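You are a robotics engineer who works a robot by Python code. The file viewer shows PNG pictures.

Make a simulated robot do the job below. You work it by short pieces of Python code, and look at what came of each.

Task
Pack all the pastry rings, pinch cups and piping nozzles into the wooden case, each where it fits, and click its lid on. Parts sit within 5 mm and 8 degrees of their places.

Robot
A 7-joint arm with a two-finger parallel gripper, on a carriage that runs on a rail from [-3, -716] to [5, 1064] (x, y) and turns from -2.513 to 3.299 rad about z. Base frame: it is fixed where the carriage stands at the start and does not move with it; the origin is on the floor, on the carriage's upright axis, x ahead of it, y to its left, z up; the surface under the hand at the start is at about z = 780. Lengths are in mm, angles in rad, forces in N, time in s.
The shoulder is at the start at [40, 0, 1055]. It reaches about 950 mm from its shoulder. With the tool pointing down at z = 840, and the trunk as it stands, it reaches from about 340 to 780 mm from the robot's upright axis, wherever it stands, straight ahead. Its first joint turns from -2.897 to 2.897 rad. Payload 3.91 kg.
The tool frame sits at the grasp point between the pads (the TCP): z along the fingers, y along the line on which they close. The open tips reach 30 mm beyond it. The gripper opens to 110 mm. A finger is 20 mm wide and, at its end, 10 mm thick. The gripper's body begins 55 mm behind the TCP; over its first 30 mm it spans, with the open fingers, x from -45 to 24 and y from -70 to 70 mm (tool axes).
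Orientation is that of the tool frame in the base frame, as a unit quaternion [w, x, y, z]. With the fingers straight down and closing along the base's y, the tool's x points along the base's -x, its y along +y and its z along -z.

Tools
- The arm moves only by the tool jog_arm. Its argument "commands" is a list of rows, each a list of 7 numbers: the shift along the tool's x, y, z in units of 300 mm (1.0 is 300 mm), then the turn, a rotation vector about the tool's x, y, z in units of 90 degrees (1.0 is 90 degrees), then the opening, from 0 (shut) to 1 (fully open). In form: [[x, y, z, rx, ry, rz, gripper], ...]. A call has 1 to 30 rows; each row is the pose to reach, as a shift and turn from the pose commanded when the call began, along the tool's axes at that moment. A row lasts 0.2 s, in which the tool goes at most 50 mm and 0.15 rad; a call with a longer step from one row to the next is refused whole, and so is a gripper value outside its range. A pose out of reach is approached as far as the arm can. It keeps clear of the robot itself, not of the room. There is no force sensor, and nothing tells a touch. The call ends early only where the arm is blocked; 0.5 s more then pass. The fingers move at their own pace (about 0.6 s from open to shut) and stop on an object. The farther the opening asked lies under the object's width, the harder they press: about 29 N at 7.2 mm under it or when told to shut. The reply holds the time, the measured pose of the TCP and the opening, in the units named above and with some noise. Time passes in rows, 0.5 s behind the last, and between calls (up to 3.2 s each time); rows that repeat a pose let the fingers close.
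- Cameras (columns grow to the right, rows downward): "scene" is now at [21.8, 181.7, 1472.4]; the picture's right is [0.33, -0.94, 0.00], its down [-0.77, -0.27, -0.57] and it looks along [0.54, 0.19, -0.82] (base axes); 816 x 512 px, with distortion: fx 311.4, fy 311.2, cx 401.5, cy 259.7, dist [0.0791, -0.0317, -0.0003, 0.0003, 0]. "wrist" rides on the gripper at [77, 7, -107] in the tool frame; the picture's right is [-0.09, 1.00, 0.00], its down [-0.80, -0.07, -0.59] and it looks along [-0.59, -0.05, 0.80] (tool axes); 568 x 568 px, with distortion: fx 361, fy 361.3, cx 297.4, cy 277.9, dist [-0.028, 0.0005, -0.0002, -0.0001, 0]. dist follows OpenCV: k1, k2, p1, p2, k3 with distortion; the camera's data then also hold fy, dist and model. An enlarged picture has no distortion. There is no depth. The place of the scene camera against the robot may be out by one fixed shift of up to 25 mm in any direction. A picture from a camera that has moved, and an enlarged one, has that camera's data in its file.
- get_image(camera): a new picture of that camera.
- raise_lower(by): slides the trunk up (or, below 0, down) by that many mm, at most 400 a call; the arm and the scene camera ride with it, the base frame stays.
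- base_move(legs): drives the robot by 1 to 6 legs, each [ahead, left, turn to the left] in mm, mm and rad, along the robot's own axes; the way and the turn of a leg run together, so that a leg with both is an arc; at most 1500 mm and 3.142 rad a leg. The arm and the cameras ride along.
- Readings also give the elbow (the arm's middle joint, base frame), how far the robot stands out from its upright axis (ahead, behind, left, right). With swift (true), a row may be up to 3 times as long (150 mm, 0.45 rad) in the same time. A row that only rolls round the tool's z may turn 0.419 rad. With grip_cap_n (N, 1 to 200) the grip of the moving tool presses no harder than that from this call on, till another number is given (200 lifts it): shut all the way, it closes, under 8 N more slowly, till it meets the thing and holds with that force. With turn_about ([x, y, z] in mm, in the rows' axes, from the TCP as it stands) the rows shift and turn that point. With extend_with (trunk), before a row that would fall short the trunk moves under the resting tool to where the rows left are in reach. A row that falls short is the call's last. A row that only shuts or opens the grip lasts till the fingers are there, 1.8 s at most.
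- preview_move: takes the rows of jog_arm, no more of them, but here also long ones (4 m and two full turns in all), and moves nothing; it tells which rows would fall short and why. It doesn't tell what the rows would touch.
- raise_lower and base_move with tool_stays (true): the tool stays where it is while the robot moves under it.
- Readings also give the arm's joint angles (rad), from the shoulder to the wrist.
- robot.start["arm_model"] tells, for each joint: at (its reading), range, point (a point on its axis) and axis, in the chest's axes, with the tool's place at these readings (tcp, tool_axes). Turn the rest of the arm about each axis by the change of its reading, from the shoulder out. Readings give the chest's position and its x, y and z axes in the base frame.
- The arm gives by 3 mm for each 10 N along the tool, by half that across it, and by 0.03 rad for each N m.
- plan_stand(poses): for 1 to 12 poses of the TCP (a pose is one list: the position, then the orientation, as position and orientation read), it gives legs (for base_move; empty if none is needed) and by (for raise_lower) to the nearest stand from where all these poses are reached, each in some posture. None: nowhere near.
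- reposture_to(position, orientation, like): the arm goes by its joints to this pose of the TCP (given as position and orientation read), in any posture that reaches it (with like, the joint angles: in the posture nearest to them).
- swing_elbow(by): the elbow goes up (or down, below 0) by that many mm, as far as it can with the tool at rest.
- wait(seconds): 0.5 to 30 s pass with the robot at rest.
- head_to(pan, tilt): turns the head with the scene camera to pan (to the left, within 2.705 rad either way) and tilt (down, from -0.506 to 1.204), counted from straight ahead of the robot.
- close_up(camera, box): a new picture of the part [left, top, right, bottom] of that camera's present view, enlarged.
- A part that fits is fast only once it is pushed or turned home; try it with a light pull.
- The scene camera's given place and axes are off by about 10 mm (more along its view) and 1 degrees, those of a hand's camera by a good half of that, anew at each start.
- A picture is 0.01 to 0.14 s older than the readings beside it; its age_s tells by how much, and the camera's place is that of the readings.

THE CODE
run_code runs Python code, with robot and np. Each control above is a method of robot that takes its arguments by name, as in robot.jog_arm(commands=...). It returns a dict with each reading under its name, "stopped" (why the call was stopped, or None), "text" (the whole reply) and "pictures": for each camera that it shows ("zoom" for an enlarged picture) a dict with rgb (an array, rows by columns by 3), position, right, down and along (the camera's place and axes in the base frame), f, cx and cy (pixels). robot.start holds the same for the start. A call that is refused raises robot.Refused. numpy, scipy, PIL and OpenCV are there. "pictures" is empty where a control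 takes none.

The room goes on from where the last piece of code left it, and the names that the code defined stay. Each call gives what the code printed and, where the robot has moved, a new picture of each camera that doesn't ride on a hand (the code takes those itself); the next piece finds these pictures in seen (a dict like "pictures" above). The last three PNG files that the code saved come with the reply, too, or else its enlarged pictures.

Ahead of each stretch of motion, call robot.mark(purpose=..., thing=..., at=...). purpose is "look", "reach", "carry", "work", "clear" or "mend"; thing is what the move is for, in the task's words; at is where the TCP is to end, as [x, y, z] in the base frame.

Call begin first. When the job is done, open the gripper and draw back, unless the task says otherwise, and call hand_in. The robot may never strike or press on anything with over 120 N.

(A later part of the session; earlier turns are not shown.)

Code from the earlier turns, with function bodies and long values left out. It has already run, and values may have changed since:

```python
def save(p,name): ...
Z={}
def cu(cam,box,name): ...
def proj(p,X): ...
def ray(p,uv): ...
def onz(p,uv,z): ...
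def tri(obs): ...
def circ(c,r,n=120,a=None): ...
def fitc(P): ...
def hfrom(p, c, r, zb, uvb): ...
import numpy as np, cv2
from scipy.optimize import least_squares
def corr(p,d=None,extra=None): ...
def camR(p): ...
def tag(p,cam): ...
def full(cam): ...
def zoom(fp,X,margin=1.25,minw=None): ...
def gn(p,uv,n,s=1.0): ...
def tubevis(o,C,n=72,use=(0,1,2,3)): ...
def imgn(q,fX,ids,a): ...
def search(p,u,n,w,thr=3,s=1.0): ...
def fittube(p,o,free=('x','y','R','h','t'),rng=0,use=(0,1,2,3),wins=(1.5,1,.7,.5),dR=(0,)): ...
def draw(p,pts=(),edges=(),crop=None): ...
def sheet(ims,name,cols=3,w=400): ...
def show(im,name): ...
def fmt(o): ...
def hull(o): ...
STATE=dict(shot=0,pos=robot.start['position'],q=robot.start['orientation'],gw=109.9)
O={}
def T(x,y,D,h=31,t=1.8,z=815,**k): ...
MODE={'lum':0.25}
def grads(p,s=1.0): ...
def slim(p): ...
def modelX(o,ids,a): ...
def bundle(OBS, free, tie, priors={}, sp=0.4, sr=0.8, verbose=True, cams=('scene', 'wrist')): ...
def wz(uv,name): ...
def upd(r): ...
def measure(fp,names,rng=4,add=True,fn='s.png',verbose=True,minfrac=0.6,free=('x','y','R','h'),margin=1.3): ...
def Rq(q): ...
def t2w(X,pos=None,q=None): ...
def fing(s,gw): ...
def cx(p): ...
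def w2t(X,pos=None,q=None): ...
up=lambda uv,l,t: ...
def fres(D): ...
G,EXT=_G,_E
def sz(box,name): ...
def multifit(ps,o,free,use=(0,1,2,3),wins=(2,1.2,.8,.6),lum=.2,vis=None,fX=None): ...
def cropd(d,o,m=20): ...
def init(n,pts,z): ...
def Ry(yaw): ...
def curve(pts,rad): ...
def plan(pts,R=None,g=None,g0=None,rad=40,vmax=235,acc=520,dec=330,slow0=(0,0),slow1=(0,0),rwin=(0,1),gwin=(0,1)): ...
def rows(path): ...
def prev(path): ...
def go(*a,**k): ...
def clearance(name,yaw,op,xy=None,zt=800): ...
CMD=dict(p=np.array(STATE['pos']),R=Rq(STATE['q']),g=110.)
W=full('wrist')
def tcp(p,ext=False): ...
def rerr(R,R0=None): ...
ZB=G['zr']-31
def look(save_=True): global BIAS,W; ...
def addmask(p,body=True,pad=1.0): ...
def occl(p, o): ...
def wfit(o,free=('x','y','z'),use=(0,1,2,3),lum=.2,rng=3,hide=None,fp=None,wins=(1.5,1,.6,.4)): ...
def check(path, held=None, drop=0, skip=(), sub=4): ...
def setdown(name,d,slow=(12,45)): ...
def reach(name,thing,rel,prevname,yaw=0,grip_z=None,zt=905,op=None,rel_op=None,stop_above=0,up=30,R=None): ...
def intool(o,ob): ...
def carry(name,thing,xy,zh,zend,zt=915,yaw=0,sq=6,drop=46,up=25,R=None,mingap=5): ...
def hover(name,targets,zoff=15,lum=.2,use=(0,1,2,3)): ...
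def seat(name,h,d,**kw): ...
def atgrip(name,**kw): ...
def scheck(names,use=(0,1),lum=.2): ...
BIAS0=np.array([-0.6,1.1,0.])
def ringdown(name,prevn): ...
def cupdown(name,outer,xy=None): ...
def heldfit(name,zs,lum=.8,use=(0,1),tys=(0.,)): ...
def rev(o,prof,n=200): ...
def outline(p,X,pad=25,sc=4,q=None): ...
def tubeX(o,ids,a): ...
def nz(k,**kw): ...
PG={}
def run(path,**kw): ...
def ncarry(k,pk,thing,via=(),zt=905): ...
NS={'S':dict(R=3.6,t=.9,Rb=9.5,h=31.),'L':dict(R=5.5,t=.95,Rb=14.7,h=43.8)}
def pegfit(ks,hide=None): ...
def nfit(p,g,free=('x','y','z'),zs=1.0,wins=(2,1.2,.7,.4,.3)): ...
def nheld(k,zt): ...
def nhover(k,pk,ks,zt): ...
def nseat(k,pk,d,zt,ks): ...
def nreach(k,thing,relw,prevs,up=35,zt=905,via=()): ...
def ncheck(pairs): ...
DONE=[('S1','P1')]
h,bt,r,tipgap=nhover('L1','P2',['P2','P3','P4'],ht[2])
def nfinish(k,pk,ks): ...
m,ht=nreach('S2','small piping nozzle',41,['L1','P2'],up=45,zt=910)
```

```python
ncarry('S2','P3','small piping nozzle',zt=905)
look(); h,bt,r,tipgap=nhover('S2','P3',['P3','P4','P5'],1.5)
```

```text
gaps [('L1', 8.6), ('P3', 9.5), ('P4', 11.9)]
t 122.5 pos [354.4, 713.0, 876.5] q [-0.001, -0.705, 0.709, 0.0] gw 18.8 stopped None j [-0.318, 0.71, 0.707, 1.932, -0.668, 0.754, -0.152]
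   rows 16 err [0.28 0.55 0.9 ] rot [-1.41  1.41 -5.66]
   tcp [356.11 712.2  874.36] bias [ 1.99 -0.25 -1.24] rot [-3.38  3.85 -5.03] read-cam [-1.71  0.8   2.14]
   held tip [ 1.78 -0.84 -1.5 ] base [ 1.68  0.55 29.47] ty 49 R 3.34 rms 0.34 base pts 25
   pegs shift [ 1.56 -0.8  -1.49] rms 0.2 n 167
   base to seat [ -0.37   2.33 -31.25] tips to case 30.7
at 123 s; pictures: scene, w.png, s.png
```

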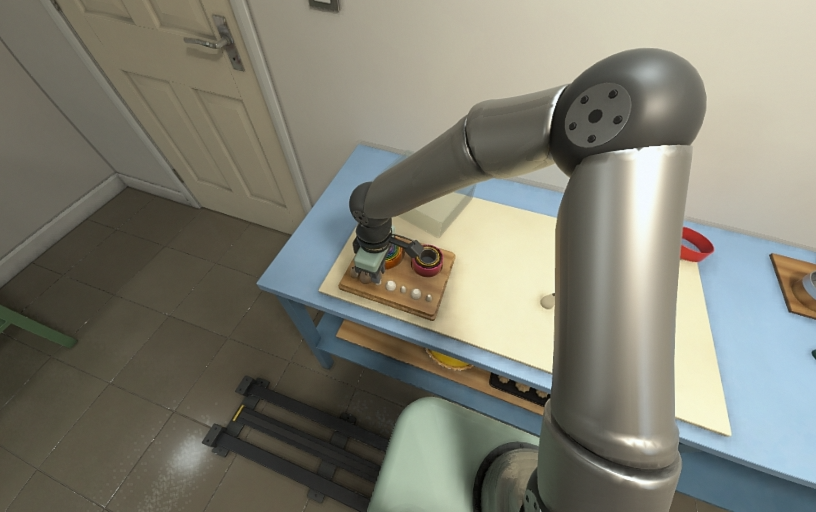

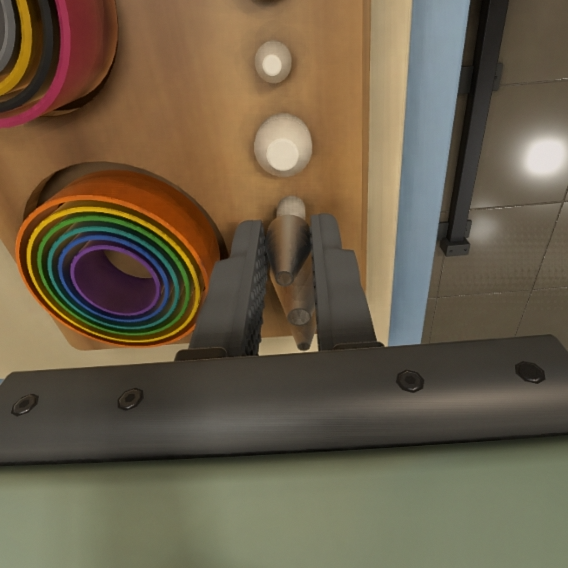

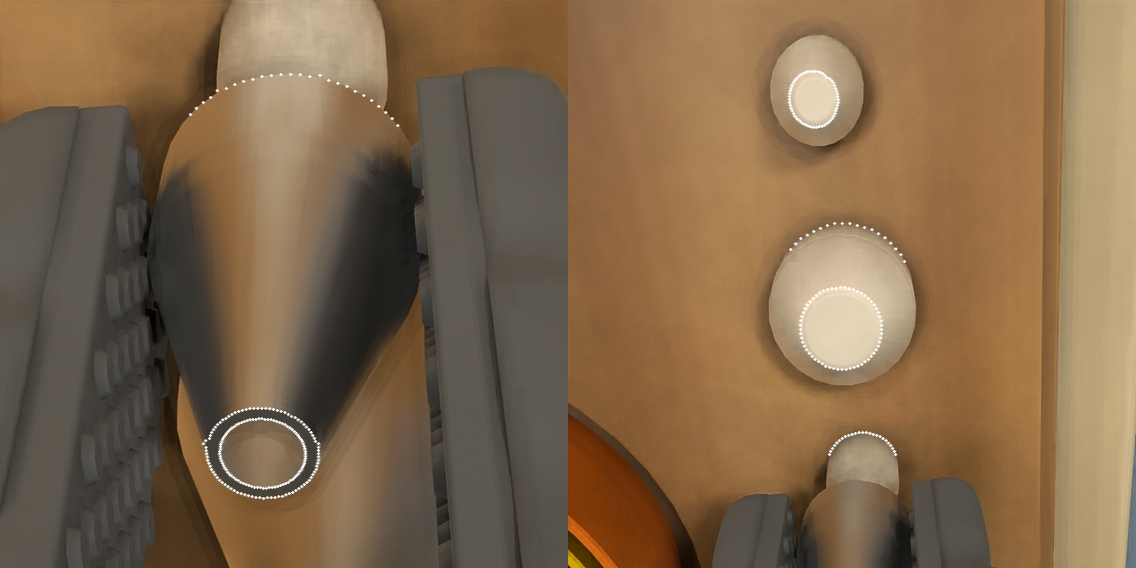

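```python
r=np.array([-.3,1.9,-29.3]); bt=np.array([.6,.5,31.])
nfinish('S2','P3',['P4','P5'])
m,ht=nreach('L2','large piping nozzle',31,['S2','P3'],up=35,zt=905); ncheck(DONE)
```

```text
t 123.8 pos [353.7, 715.5, 848.0] q [-0.001, -0.705, 0.709, 0.0] gw 18.8 stopped None j [-0.356, 0.757, 0.658, 1.934, -0.71, 0.703, -0.117]
   rows 4 err [-0.12  1.72  1.4 ] rot [-1.41  1.41 -5.66]
   tcp [354.19 714.86 847.63] bias [0.37 1.08 1.03] rot [-0.05  1.93 -4.57] read-cam [-0.49  0.64  0.37]
   held tip [ 1.06 -0.78 -0.63] base [ 1.06  0.57 30.35] ty 46 R 3.37 rms 0.32 base pts 26
   pegs shift [ 0.99  0.53 -0.62] rms 0.35 n 142
   base to seat [ 0.96  0.28 -2.76] tips to case 3.1
   gaps [('L1', 8.3), ('P4', 9.6), ('P2', 9.7)]
t 127.7 pos [452.5, 317.9, 827.9] q [-0.001, 0.707, -0.707, 0.0] gw 44.3 stopped None j [0.576, 0.675, 0.595, 2.171, -0.784, 0.517, -0.948]
   rows 16 err [-1.3   0.5   0.69] rot [ 1.41 -1.41  0.  ]
   tcp [453.61 317.8  827.64] bias [-0.19  0.4   0.43] rot [ 3.78 -1.19 -0.43] read-cam [-1.11  0.1   0.26]
at L2 x=454.51 y=318.59 z=836.73 all=1.00 R=5.39 t=0.78 Rb=14.70 h=43.80 [-0.82 -0.91 -9.08] tips over board 4.72 0.21 24
  scene tip S1 [0.58 1.08] 0.51
  scene tip L1 [-0.41  0.79] 0.62
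  scene tip S2 [-0.17  0.92] 0.62
at 128 s; pictures: scene, w.png, s.png, c.png
```

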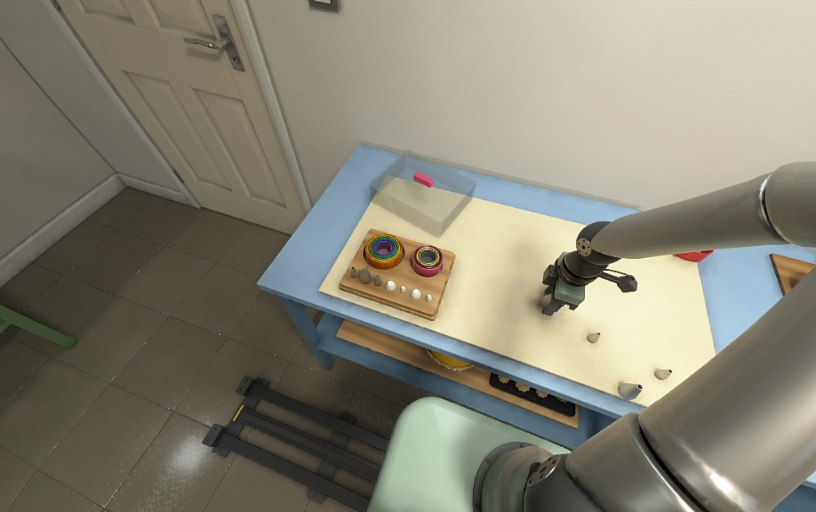

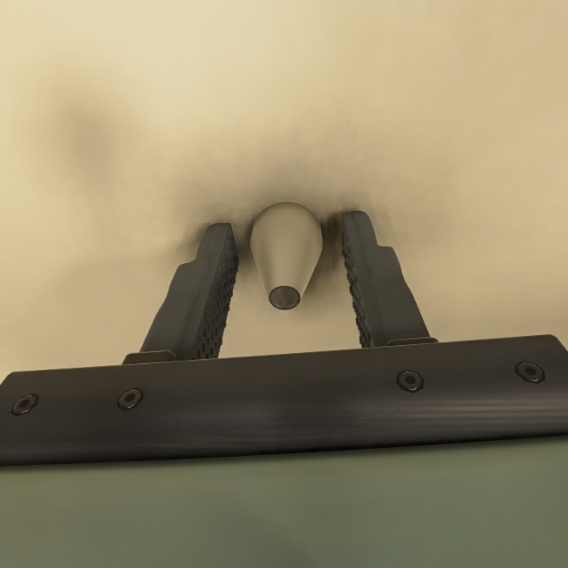

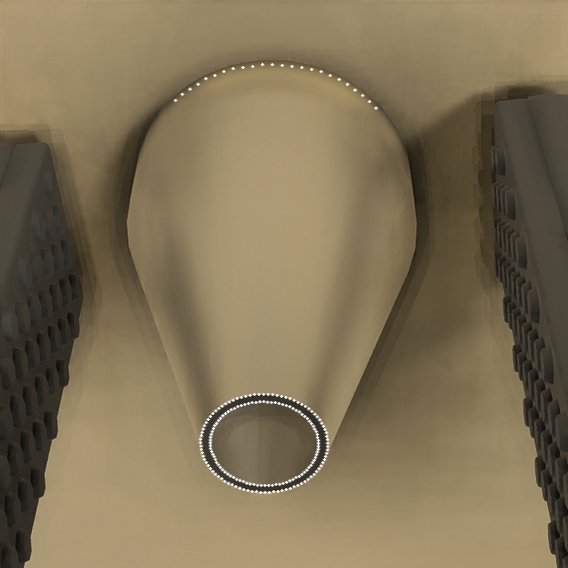

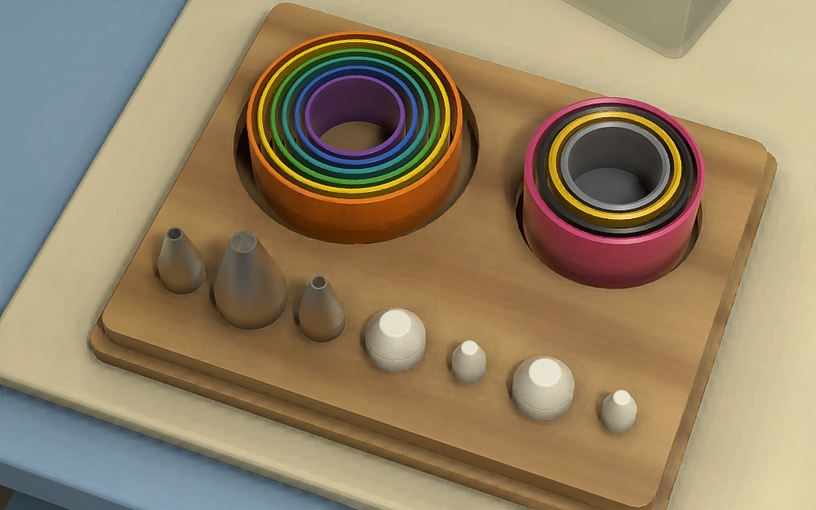

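```python
import inspect
def nfit(p,g,free=('x','y','z'),zs=1.0,wins=(2,1.2,.7,.4,.3)):
    q=corr(p); o=dict(g); C=q['position']; ppm=q['f']/np.linalg.norm(np.array([o['x'],o['y'],o['z']])-C)
    MODE['lum']=1.
    o,_=fittube(p,o,free=('x','y'),rng=3,use=(0,1),wins=(.35,.3)); z0=g['z']
    for w in wins:
        ids,a=tubevis(o,C,90,(0,1,2)); u,n=imgn(q,lambda i,a:tubeX(o,i,a),ids,a)
        t=ids<2; e1,k1=search(p,u[t],n[t],.35*ppm,thr=1.)
        b=~t; d=C-tubeX(o,ids,a); d/=np.linalg.norm(d,axis=1)[:,None]; b&=(np.cos(a)*d[:,0]+np.sin(a)*d[:,1])>.25
        e2,k2=search(p,u[b],n[b],w*ppm,thr=1.,s=1.5)
        I=np.r_[ids[t][k1],ids[b][k2]];A=np.r_[a[t][k1],a[b][k2]];N=np.r_[n[t][k1],n[b][k2]];E=np.r_[e1[k1],e2[k2]]
        fr=tuple(free)+('R','t'); x0=np.array([o[k] for k in fr],float)
        def f(x):
            oo={**o,**dict(zip(fr,x))}; r=((proj(q,tubeX(oo,I,A))-E)*N).sum(1); r=r/np.sqrt(1+np.abs(r)/max(.3*w*ppm,1))
            return np.r_[r,(oo['z']-z0)/zs*2+0*oo['R'],(oo['R']-g['R'])/.02*2]
        s=least_squares(f,x0); o.update(zip(fr,s.x))
    MODE['lum']=.2; slim(p); r=s.fun[:-2]
    return o,dict(p=p,im=draw(p,edges=[E]),rms=np.sqrt(np.mean(r**2)),nb=int((np.abs(r[I==2])<1.5).sum()))
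ncarry('L2','P4','large piping nozzle',zt=905)
look(); h,bt,r,tipgap=nhover('L2','P4',['P4','P5','P6'],ht[2])
```

```text
gaps [('S2', 8.6), ('P4', 9.5), ('P5', 12.4)]
t 131.1 pos [354.3, 683.8, 876.3] q [-0.004, -0.707, 0.707, -0.001] gw 23.3 stopped None j [-0.26, 0.663, 0.7, 2.012, -0.654, 0.709, -0.195]
   rows 14 err [0.3 3.3 0.7] rot [-7.07  4.24  0.  ]
   tcp [355.65 682.   876.1 ] bias [1.65 1.5  0.5 ] rot [-2.8   5.72 -0.25] read-cam [-1.35  1.8   0.2 ]
   held tip [  5.02   4.75 -10.25] base [ 4.9   1.76 33.45] ty -63 R 5.37 rms 1.05 base pts 16
   pegs shift [ 1.46  0.63 -0.13] rms 0.21 n 160
   base to seat [  1.16   5.22 -27.65] tips to case 31.08
at 131 s; pictures: scene, w.png, s.png
```

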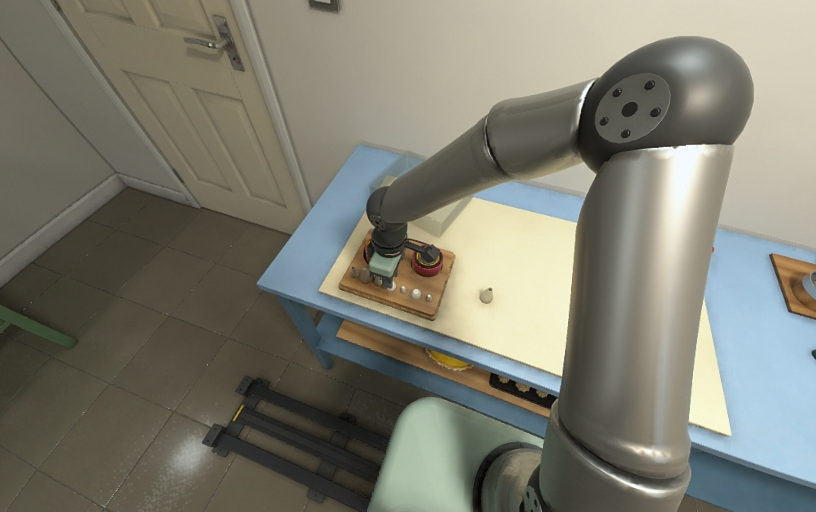

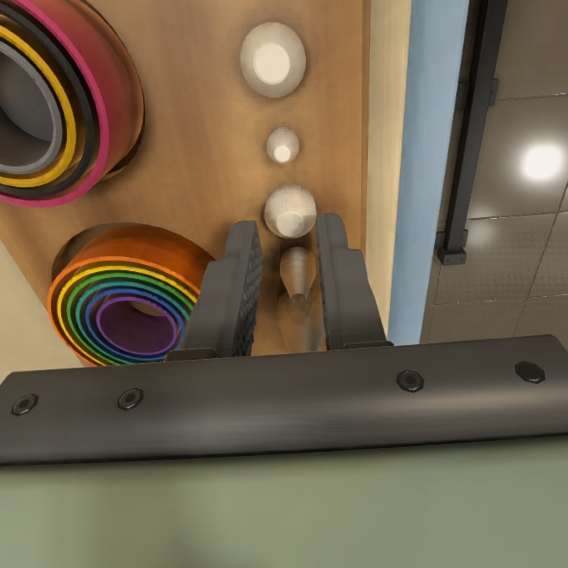

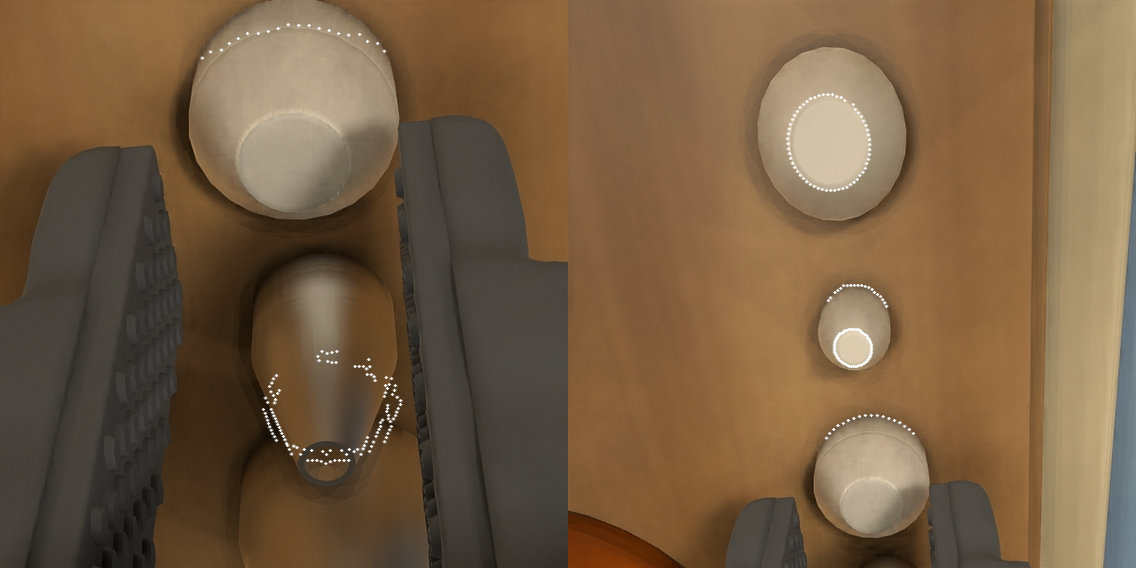

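```python
S=full('scene'); p=tag(robot.close_up(camera='scene',box=[418,252,554,337])['pictures']['zoom'],'scene'); Z['L2b']=p
show(p['rgb'],'c.png'); print(onz(corr(S),(486,297),ZB+5))
```

```text
[416.43 457.81 799.01]
at 131 s; pictures: c.png
```

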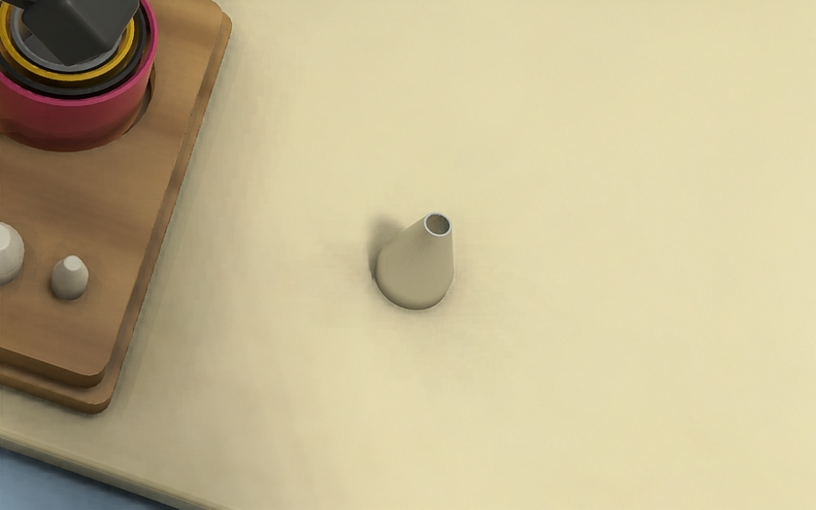

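```python
c=onz(corr(p),(437,224),ZB+43.8); g=dict(x=c[0],y=c[1],z=ZB+43.8,all=True,**NS['L'])
o,D=multifit([p],g,('x','y'),use=(0,1,2),lum=1.,wins=(.6,.5)); print(fmt(o),D[0]['rms'],D[0]['frac'])
O['L2'].update(x=o['x'],y=o['y'])
def nreach(k,thing,relw,prevs,up=35,zt=905,via=(),zg=31.0,purpose='reach'):
    o=O[k]; tg=np.array([o['x'],o['y'],ZB+zg])-BIAS0; robot.mark(purpose=purpose,thing=thing,at=[o['x'],o['y'],ZB+zg]); c=CMD['p']; dn=o['z']-ZB+3
    path=plan([[c[0],c[1],zt]]+[[v[0],v[1],zt] for v in via]+[[tg[0],tg[1],zt],tg],R=Ry(90),g0=relw,g=2*o['R']+15,rad=[(max(zt-c[2]-up,5),50)]+[150]*len(via)+[(50,zt-tg[2]-dn)],gwin=(up+10,-dn-30),slow0=(10,90),slow1=(15,60))
    if check(path,skip=(k,)+tuple(prevs))<4: raise RuntimeError('gap')
    run(path); pos,R=look(); g=dict(x=o['x'],y=o['y'],z=ZB+NS[k[0]]['h'],all=True,**NS[k[0]]); g['z']+=pos[2]-CMD['p'][2]
    m,ob=nfit(zoom(W,hull(g),1.3),g,zs=2); ht=intool(m,ob)[0]
    print('at',k,fmt(m),ht,'tips over board',round(ht[2]+m['h']-30,2),round(ob['rms'],2),ob['nb']); show(ob['im'],'s.png'); return m,ht
m,ht=nreach('L2','large piping nozzle',None,[],up=3,zt=893,purpose='mend'); ncheck(DONE)
```

```text
x=415.88 y=457.22 z=837.81 all=1.00 R=5.37 t=0.78 Rb=14.70 h=43.80 0.4180459848575403 0.6962457337883959
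   gaps [('P4', 15.5), ('S2', 17.0), ('pink', 19.4)]
t 133.5 pos [415.2, 458.6, 826.1] q [0.0, 0.708, -0.707, -0.001] gw 45.4 stopped None j [0.218, 0.649, 0.585, 2.238, -0.813, 0.475, -0.552]
   rows 10 err [-1.28  2.48  1.09] rot [1.41 1.41 1.41]
   tcp [419.39 455.91 824.89] bias [ 2.91 -0.21 -0.12] rot [ 2.05  1.4  -1.26] read-cam [-4.19  2.69  1.21]
at L2 x=419.11 y=455.55 z=836.47 all=1.00 R=5.37 t=0.78 Rb=14.70 h=43.80 [  0.33   0.3  -11.57] tips over board 2.23 0.19 24
  scene tip S1 [0.63 1.05] 0.52
  scene tip L1 [-0.39  0.74] 0.62
  scene tip S2 [-0.16  0.87] 0.62
at 134 s; pictures: scene, w.png, s.png, c.png
```

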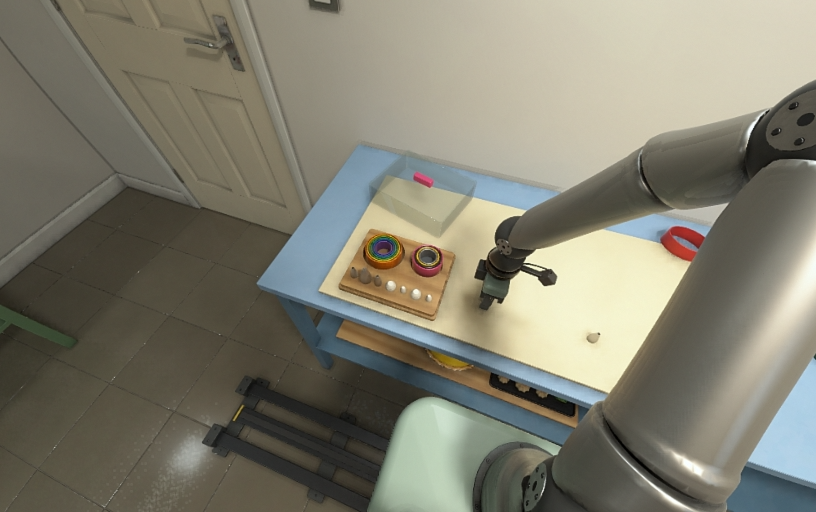

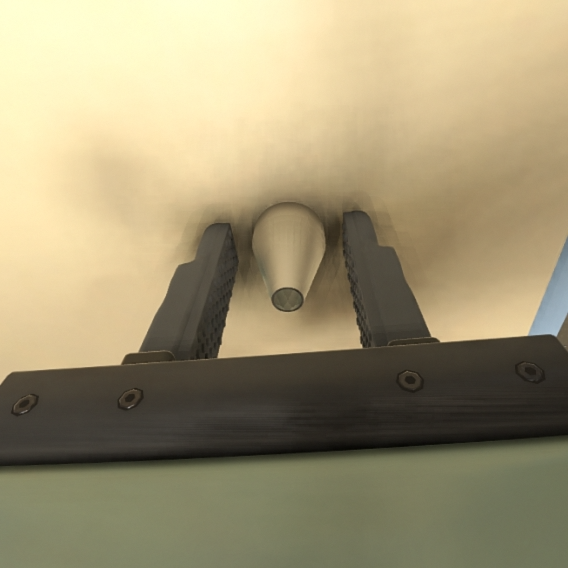

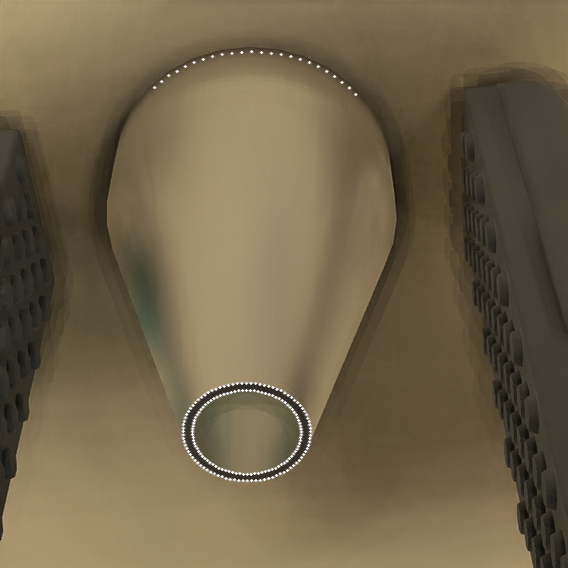

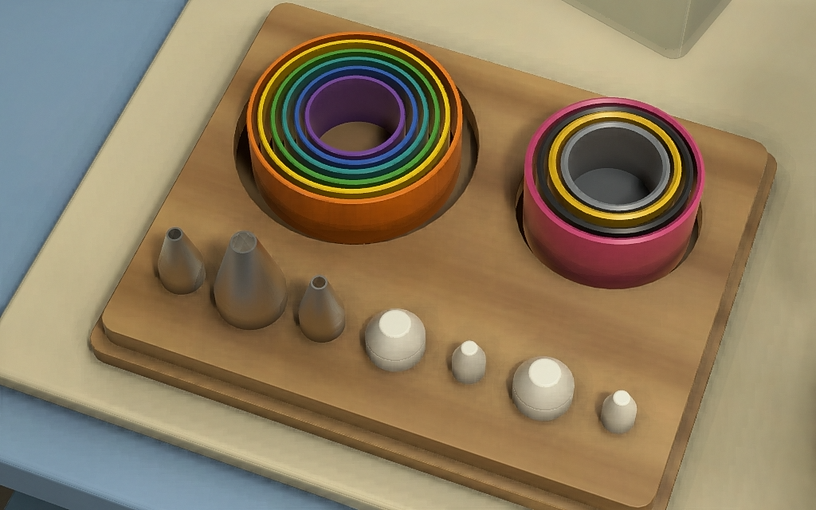

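```python
def ncarry(k,pk,thing,via=(),zt=900,sq=5,purpose='carry'):
    g=PG[pk]; xy=np.array([g['x'],g['y']])-BIAS0[:2]; robot.mark(purpose=purpose,thing=thing,at=[g['x'],g['y'],G['zc']+31.5])
    c=CMD['p']; zh=g['z']+32+9; up=20
    path=plan([[c[0],c[1],zt]]+[[v[0],v[1],zt] for v in via]+[[xy[0],xy[1],zt],[xy[0],xy[1],zh]],R=Ry(90),g0=2*O[k]['R']-sq-.6,rad=[(zt-c[2]-up,50)]+[150]*len(via)+[(45,zt-zh-2)],slow0=(8,90),acc=420)
    if check(path,k,32.5)<5: raise RuntimeError('gap')
    run(path)
ncarry('L2','P4','large piping nozzle')
look(); h,bt,r,tipgap=nhover('L2','P4',['P4','P5','P6'],ht[2])
```

```text
gaps [('S2', 8.6), ('P4', 9.0), ('P5', 12.0)]
t 136.3 pos [353.0, 681.8, 875.1] q [0.0, -0.707, 0.707, 0.001] gw 29.9 stopped None j [-0.253, 0.665, 0.707, 2.021, -0.672, 0.698, -0.178]
   rows 11 err [-1.   1.3  1.1] rot [1.41 1.41 0.  ]
   tcp [354.71 680.06 872.87] bias [ 0.71 -0.44 -1.13] rot [ 5.56  0.7  -4.44] read-cam [-1.71  1.74  2.23]
   held tip [  0.79   0.12 -12.66] base [ 1.03  0.09 31.14] ty 0 R 5.36 rms 0.38 base pts 24
   pegs shift [ 1.2  -0.35 -2.15] rms 0.22 n 166
   base to seat [  0.01   2.05 -28.73] tips to case 29.87
at 136 s; pictures: scene, w.png, s.png
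```

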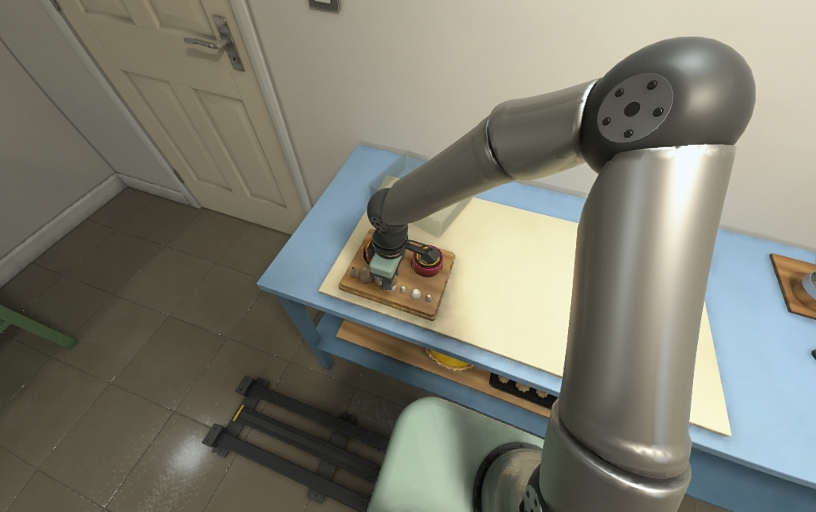

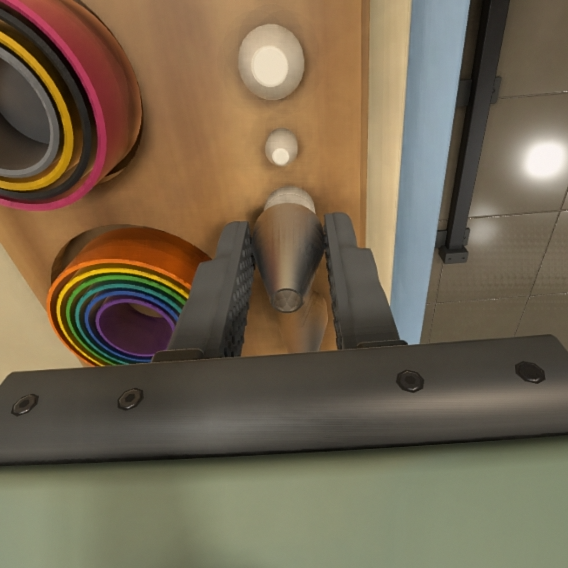

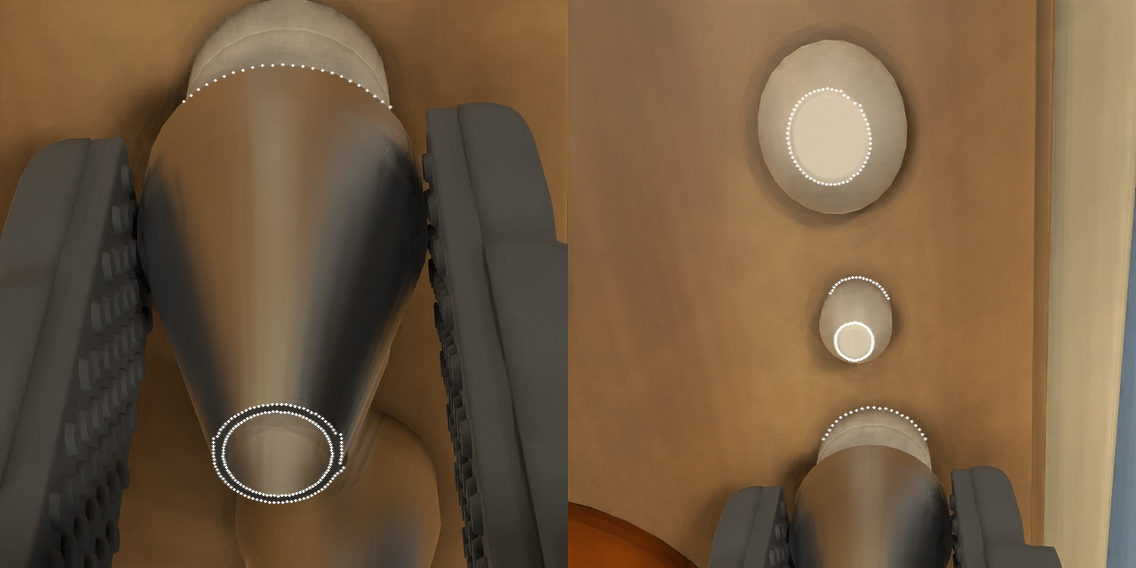

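```python
nfinish('L2','P4',['P5','P6'])
m,ht=nreach('S3','small piping nozzle',41,['L2','P4'],up=45,zt=905,via=[(410,430)],zg=32.); ncheck(DONE)
```

```text
t 137.4 pos [354.0, 684.1, 847.7] q [0.0, 0.708, -0.707, -0.001] gw 30.0 stopped None j [-0.298, 0.717, 0.653, 2.019, -0.723, 0.648, -0.138]
   rows 4 err [-0.01  2.17  2.07] rot [1.41 1.41 1.41]
   tcp [355.   682.16 847.55] bias [0.99 0.22 1.93] rot [ 2.61 -1.05 -3.13] read-cam [-1.    1.94  0.15]
   held tip [  1.     0.1  -12.92] base [ 1.12  0.12 30.88] ty -1 R 5.36 rms 0.36 base pts 24
   pegs shift [ 1.47 -0.44  0.14] rms 0.37 n 144
   base to seat [-0.04  0.04 -1.38] tips to case 2.26
Traceback (most recent call last):
  File "code64", line 3, in <module>
    m,ht=nreach('S3','small piping nozzle',41,['L2','P4'],up=45,zt=905,via=[(410,430)],zg=32.); ncheck(DONE)
         ~~~~~~^^^^^^^^^^^^^^^^^^^^^^^^^^^^^^^^^^^^^^^^^^^^^^^^^^^^^^^^^^^^^^^^^^^^^^^^^^^^^^^
  File "code62", line 7, in nreach
    path=plan([[c[0],c[1],zt]]+[[v[0],v[1],zt] for v in via]+[[tg[0],tg[1],zt],tg],R=Ry(90),g0=relw,g=2*o['R']+15,rad=[(max(zt-c[2]-up,5),50)]+[150]*len(via)+[(50,zt-tg[2]-dn)],gwin=(up+10,-dn-30),slow0=(10,90),slow1=(15,60))
ValueError: setting an array element with a sequence. The requested array has an inhomogeneous shape after 1 dimensions. The detected shape was (3,) + inhomogeneous part.
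at 137 s; pictures: scene, w.png, s.png
```

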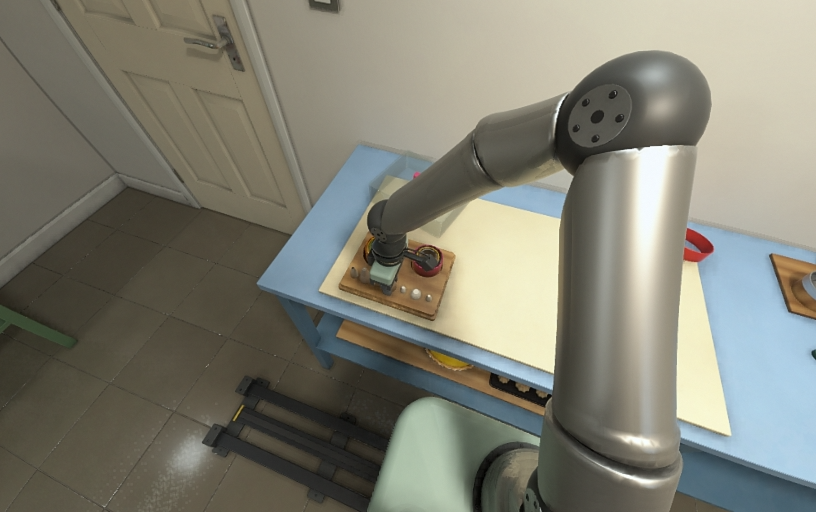

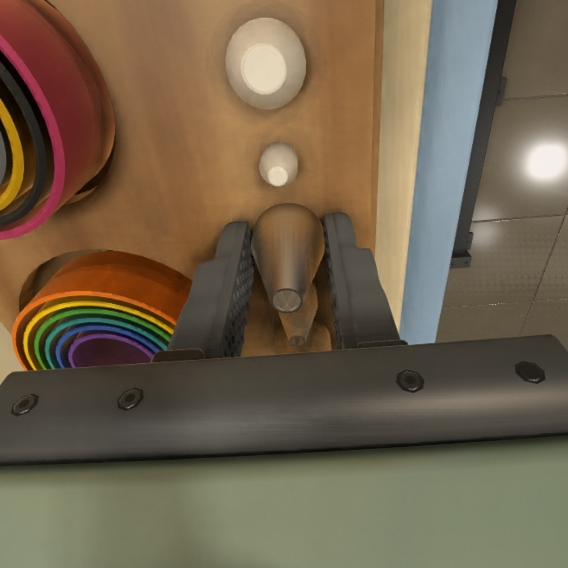

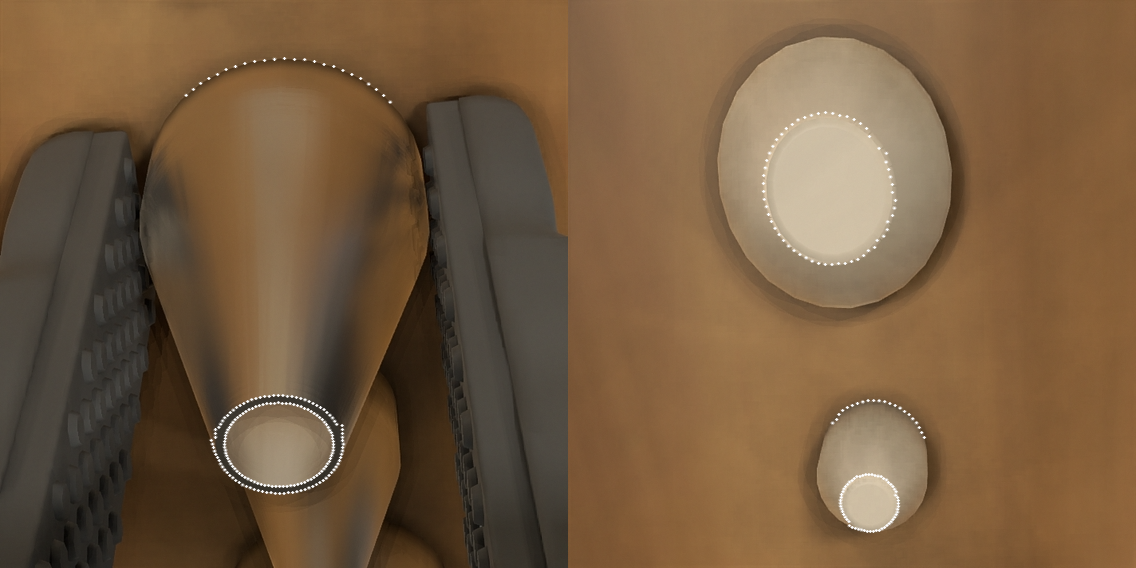

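```python
_curve0=curve
def curve(pts,rad):
    if isinstance(rad,list): rad=[tuple(r) if np.ndim(r) else (r,r) for r in rad]
    return _curve0(pts,rad)
m,ht=nreach('S3','small piping nozzle',41,['L2','P4'],up=45,zt=905,via=[(405,430)],zg=32.); ncheck(DONE)
```

```text
gaps [('S2', 16.1), ('P3', 18.2), ('P5', 18.3)]
t 141.5 pos [398.5, 220.5, 826.1] q [-0.001, 0.708, -0.706, -0.001] gw 34.3 stopped None j [0.843, 0.621, 0.567, 2.278, -0.799, 0.447, -1.189]
   rows 17 err [0.8  1.8  0.09] rot [ 2.83 -0.    2.83]
   tcp [399.51 218.83 825.83] bias [ 1.81  0.13 -0.18] rot [ 5.06  0.39 -1.41] read-cam [-1.01  1.67  0.27]
at S3 x=398.56 y=218.03 z=826.13 all=1.00 R=3.36 t=0.80 Rb=9.50 h=31.00 [ 0.8   0.96 -0.3 ] tips over board 0.7 0.46 21
  scene tip S1 [0.67 1.05] 0.56
  scene tip L1 [-0.35  0.76] 0.57
  scene tip S2 [-0.17  0.83] 0.72
  scene tip L2 [-0.64  0.57] 0.8
at 142 s; pictures: scene, w.png, s.png, c.png
```

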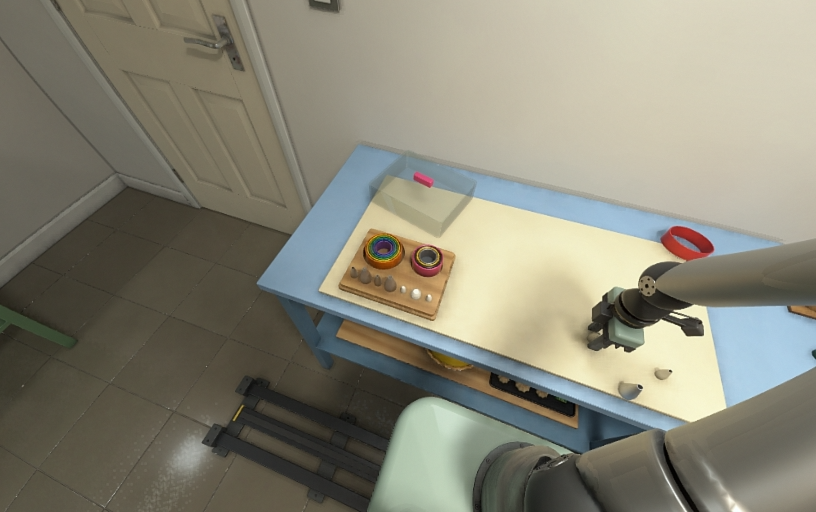

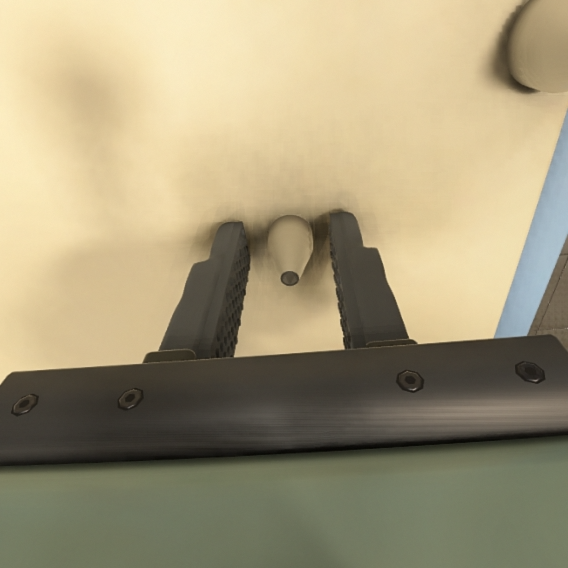

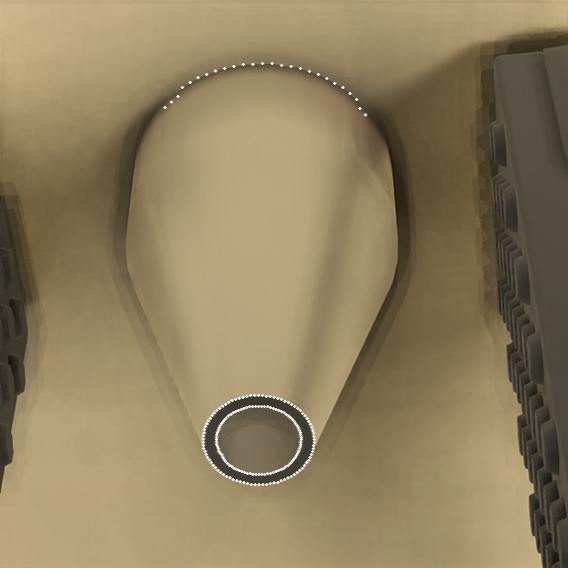

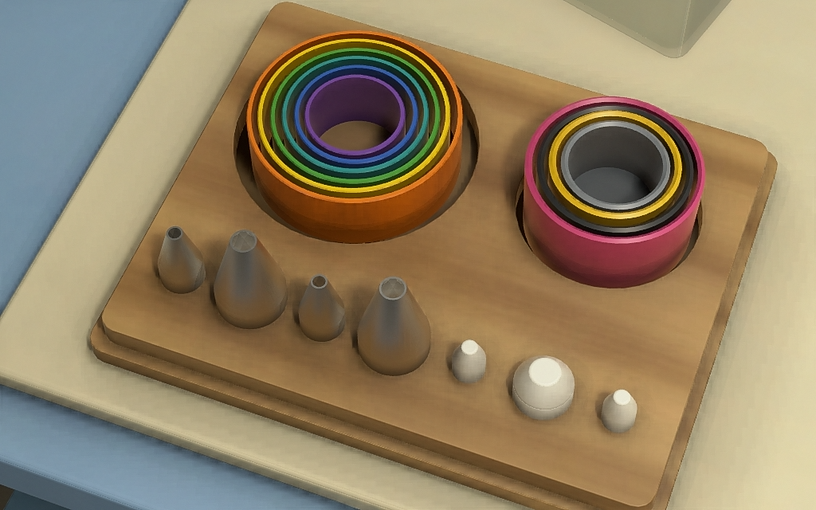

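```python
ncarry('S3','P5','small piping nozzle',via=[(405,420)],sq=4.6)
look(); h,bt,r,tipgap=nhover('S3','P5',['P5','P6','P7'],0.)
```

```text
gaps [('L2', 8.6), ('P5', 9.0), ('P6', 11.7)]
t 145.1 pos [352.2, 649.6, 875.2] q [0.001, 0.708, -0.707, -0.001] gw 18.5 stopped None j [-0.194, 0.621, 0.703, 2.096, -0.663, 0.658, -0.222]
   rows 15 err [-1.68  1.05  1.2 ] rot [0.   2.83 1.41]
   tcp [353.97 650.25 874.82] bias [0.09 1.7  0.82] rot [ 2.44  2.25 -2.12] read-cam [-1.77 -0.65  0.38]
   held tip [ 0.85 -0.47 -1.85] base [ 0.93  0.38 29.14] ty 30 R 3.36 rms 0.37 base pts 25
   pegs shift [ 0.72  1.04 -0.01] rms 0.22 n 161
   base to seat [  0.48   1.3  -30.54] tips to case 29.68
at 145 s; pictures: scene, w.png, s.png
```

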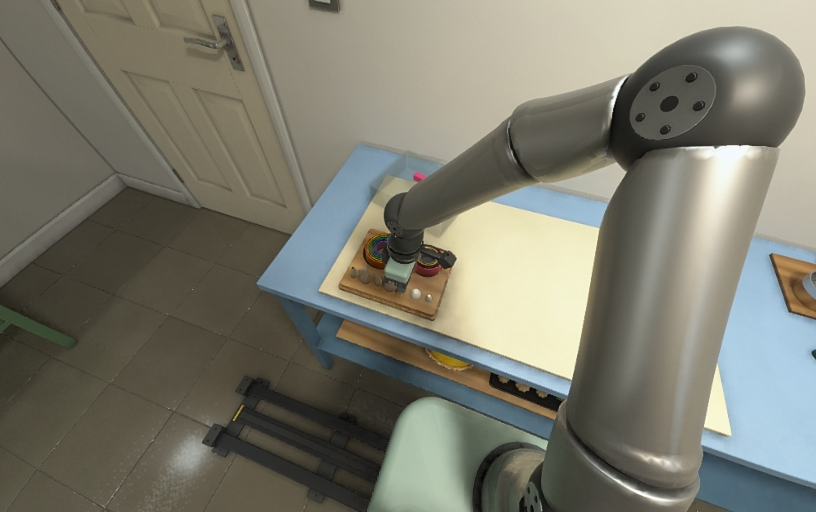

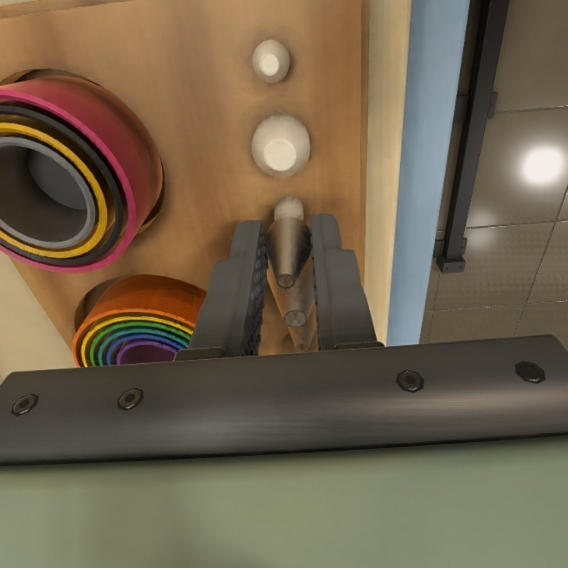

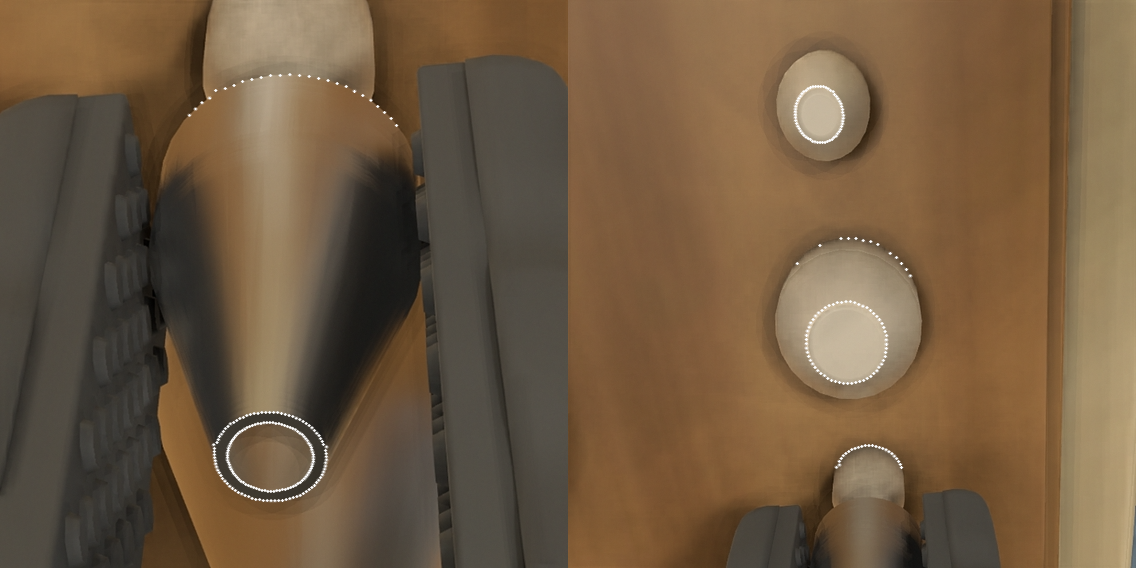

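```python
nfinish('S3','P5',['P6','P7'])
m,ht=nreach('L3','large piping nozzle',31,['S3','P5'],up=35,zt=900,via=[(400,370)],zg=30.8); ncheck(DONE)
```

```text
t 146.2 pos [353.8, 650.7, 848.4] q [0.0, 0.708, -0.706, 0.0] gw 18.8 stopped None j [-0.241, 0.672, 0.642, 2.098, -0.721, 0.602, -0.176]
   rows 4 err [-0.56  1.24  2.58] rot [ 0.   -0.    2.83]
   tcp [355.67 648.42 845.67] bias [ 1.32 -1.04 -0.16] rot [ 3.02  1.52 -1.14] read-cam [-1.87  2.28  2.73]
   held tip [-0.3  -0.26 -0.41] base [-0.21  0.23 30.59] ty 17 R 3.39 rms 0.22 base pts 26
   pegs shift [ 1.78 -0.82 -2.02] rms 0.37 n 142
   base to seat [-0.33  0.12 -1.95] tips to case 2.54
   gaps [('L2', 8.6), ('P6', 9.2), ('P4', 9.8)]
t 150.4 pos [305.5, 155.6, 825.2] q [0.0, 0.709, -0.706, -0.001] gw 44.7 stopped None j [1.091, 0.546, 0.504, 2.438, -0.881, 0.333, -1.372]
   rows 18 err [0.6  1.4  0.39] rot [1.41 1.41 4.24]
   tcp [305.54 154.29 824.19] bias [ 0.64  0.09 -0.62] rot [3.45 3.37 3.3 ] read-cam [-0.04  1.31  1.01]
at L3 x=305.81 y=154.05 z=837.82 all=1.00 R=5.36 t=0.80 Rb=14.70 h=43.80 [  0.2   -0.22 -13.63] tips over board 0.17 0.28 23
  scene tip S1 [0.62 1.04] 0.54
  scene tip L1 [-0.41  0.74] 0.61
  scene tip S2 [-0.19  0.81] 0.72
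  scene tip L2 [-0.61  0.51] 0.83
  scene tip S3 [0.91 0.46] 0.69
at 150 s; pictures: scene, w.png, s.png, c.png
```

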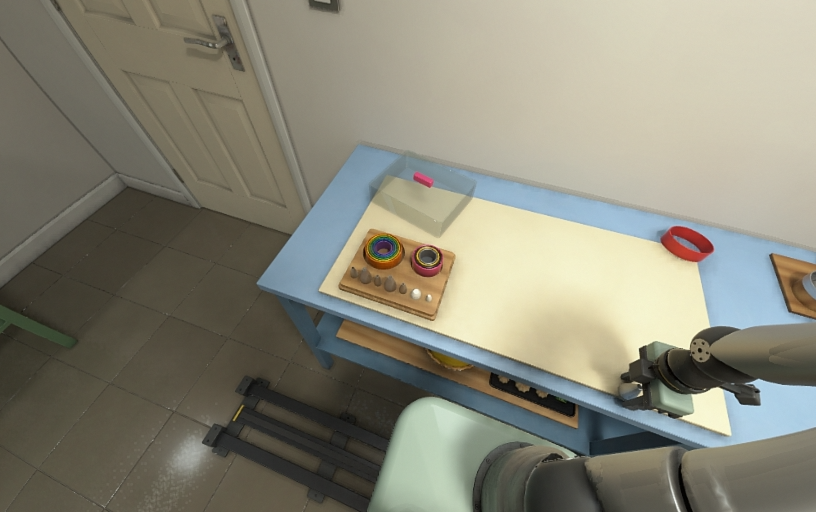

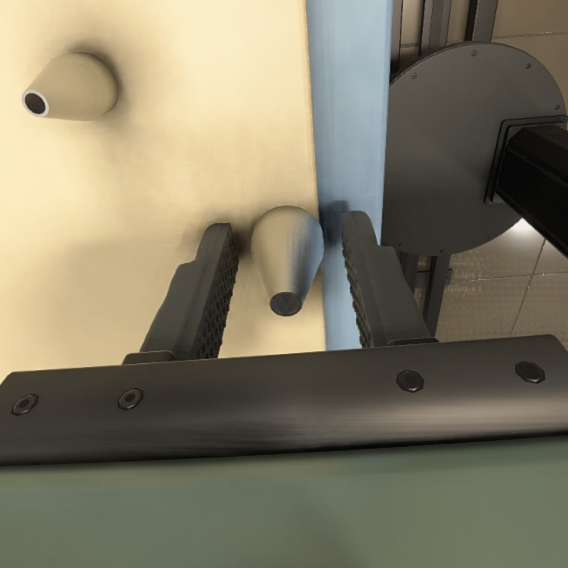

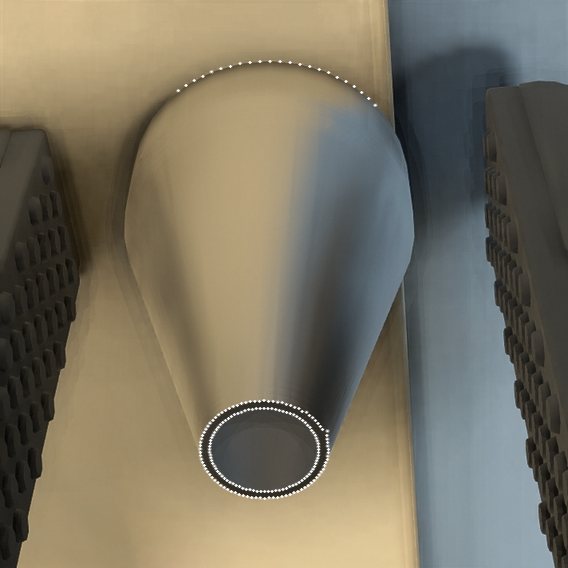

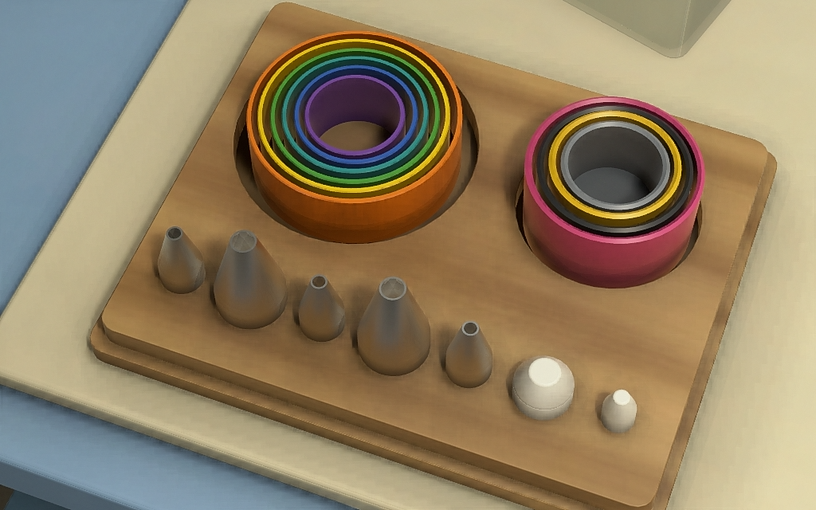

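```python
ncarry('L3','P6','large piping nozzle',via=[(405,350)])
look(); h,bt,r,tipgap=nhover('L3','P6',['P6','P7'],ht[2])
```

```text
gaps [('S3', 8.6), ('P6', 9.0), ('P7', 12.0)]
t 154.6 pos [354.0, 619.0, 874.1] q [-0.001, 0.708, -0.706, 0.0] gw 23.8 stopped None j [-0.112, 0.592, 0.719, 2.166, -0.681, 0.621, -0.253]
   rows 16 err [0.24 2.4  0.1 ] rot [ 1.41 -1.41  2.83]
   tcp [356.09 618.1  873.82] bias [ 2.33  1.5  -0.18] rot [3.66 0.97 0.77] read-cam [-2.09  0.9   0.28]
   held tip [ -2.34   1.03 -11.53] base [-2.18  0.94 32.27] ty -1 R 5.37 rms 1.07 base pts 6
   pegs shift [ 2.12 -0.07 -0.67] rms 0.52 n 107
   base to seat [  0.17  -2.77 -27.08] tips to case 29.34
at 155 s; pictures: scene, w.png, s.png
```

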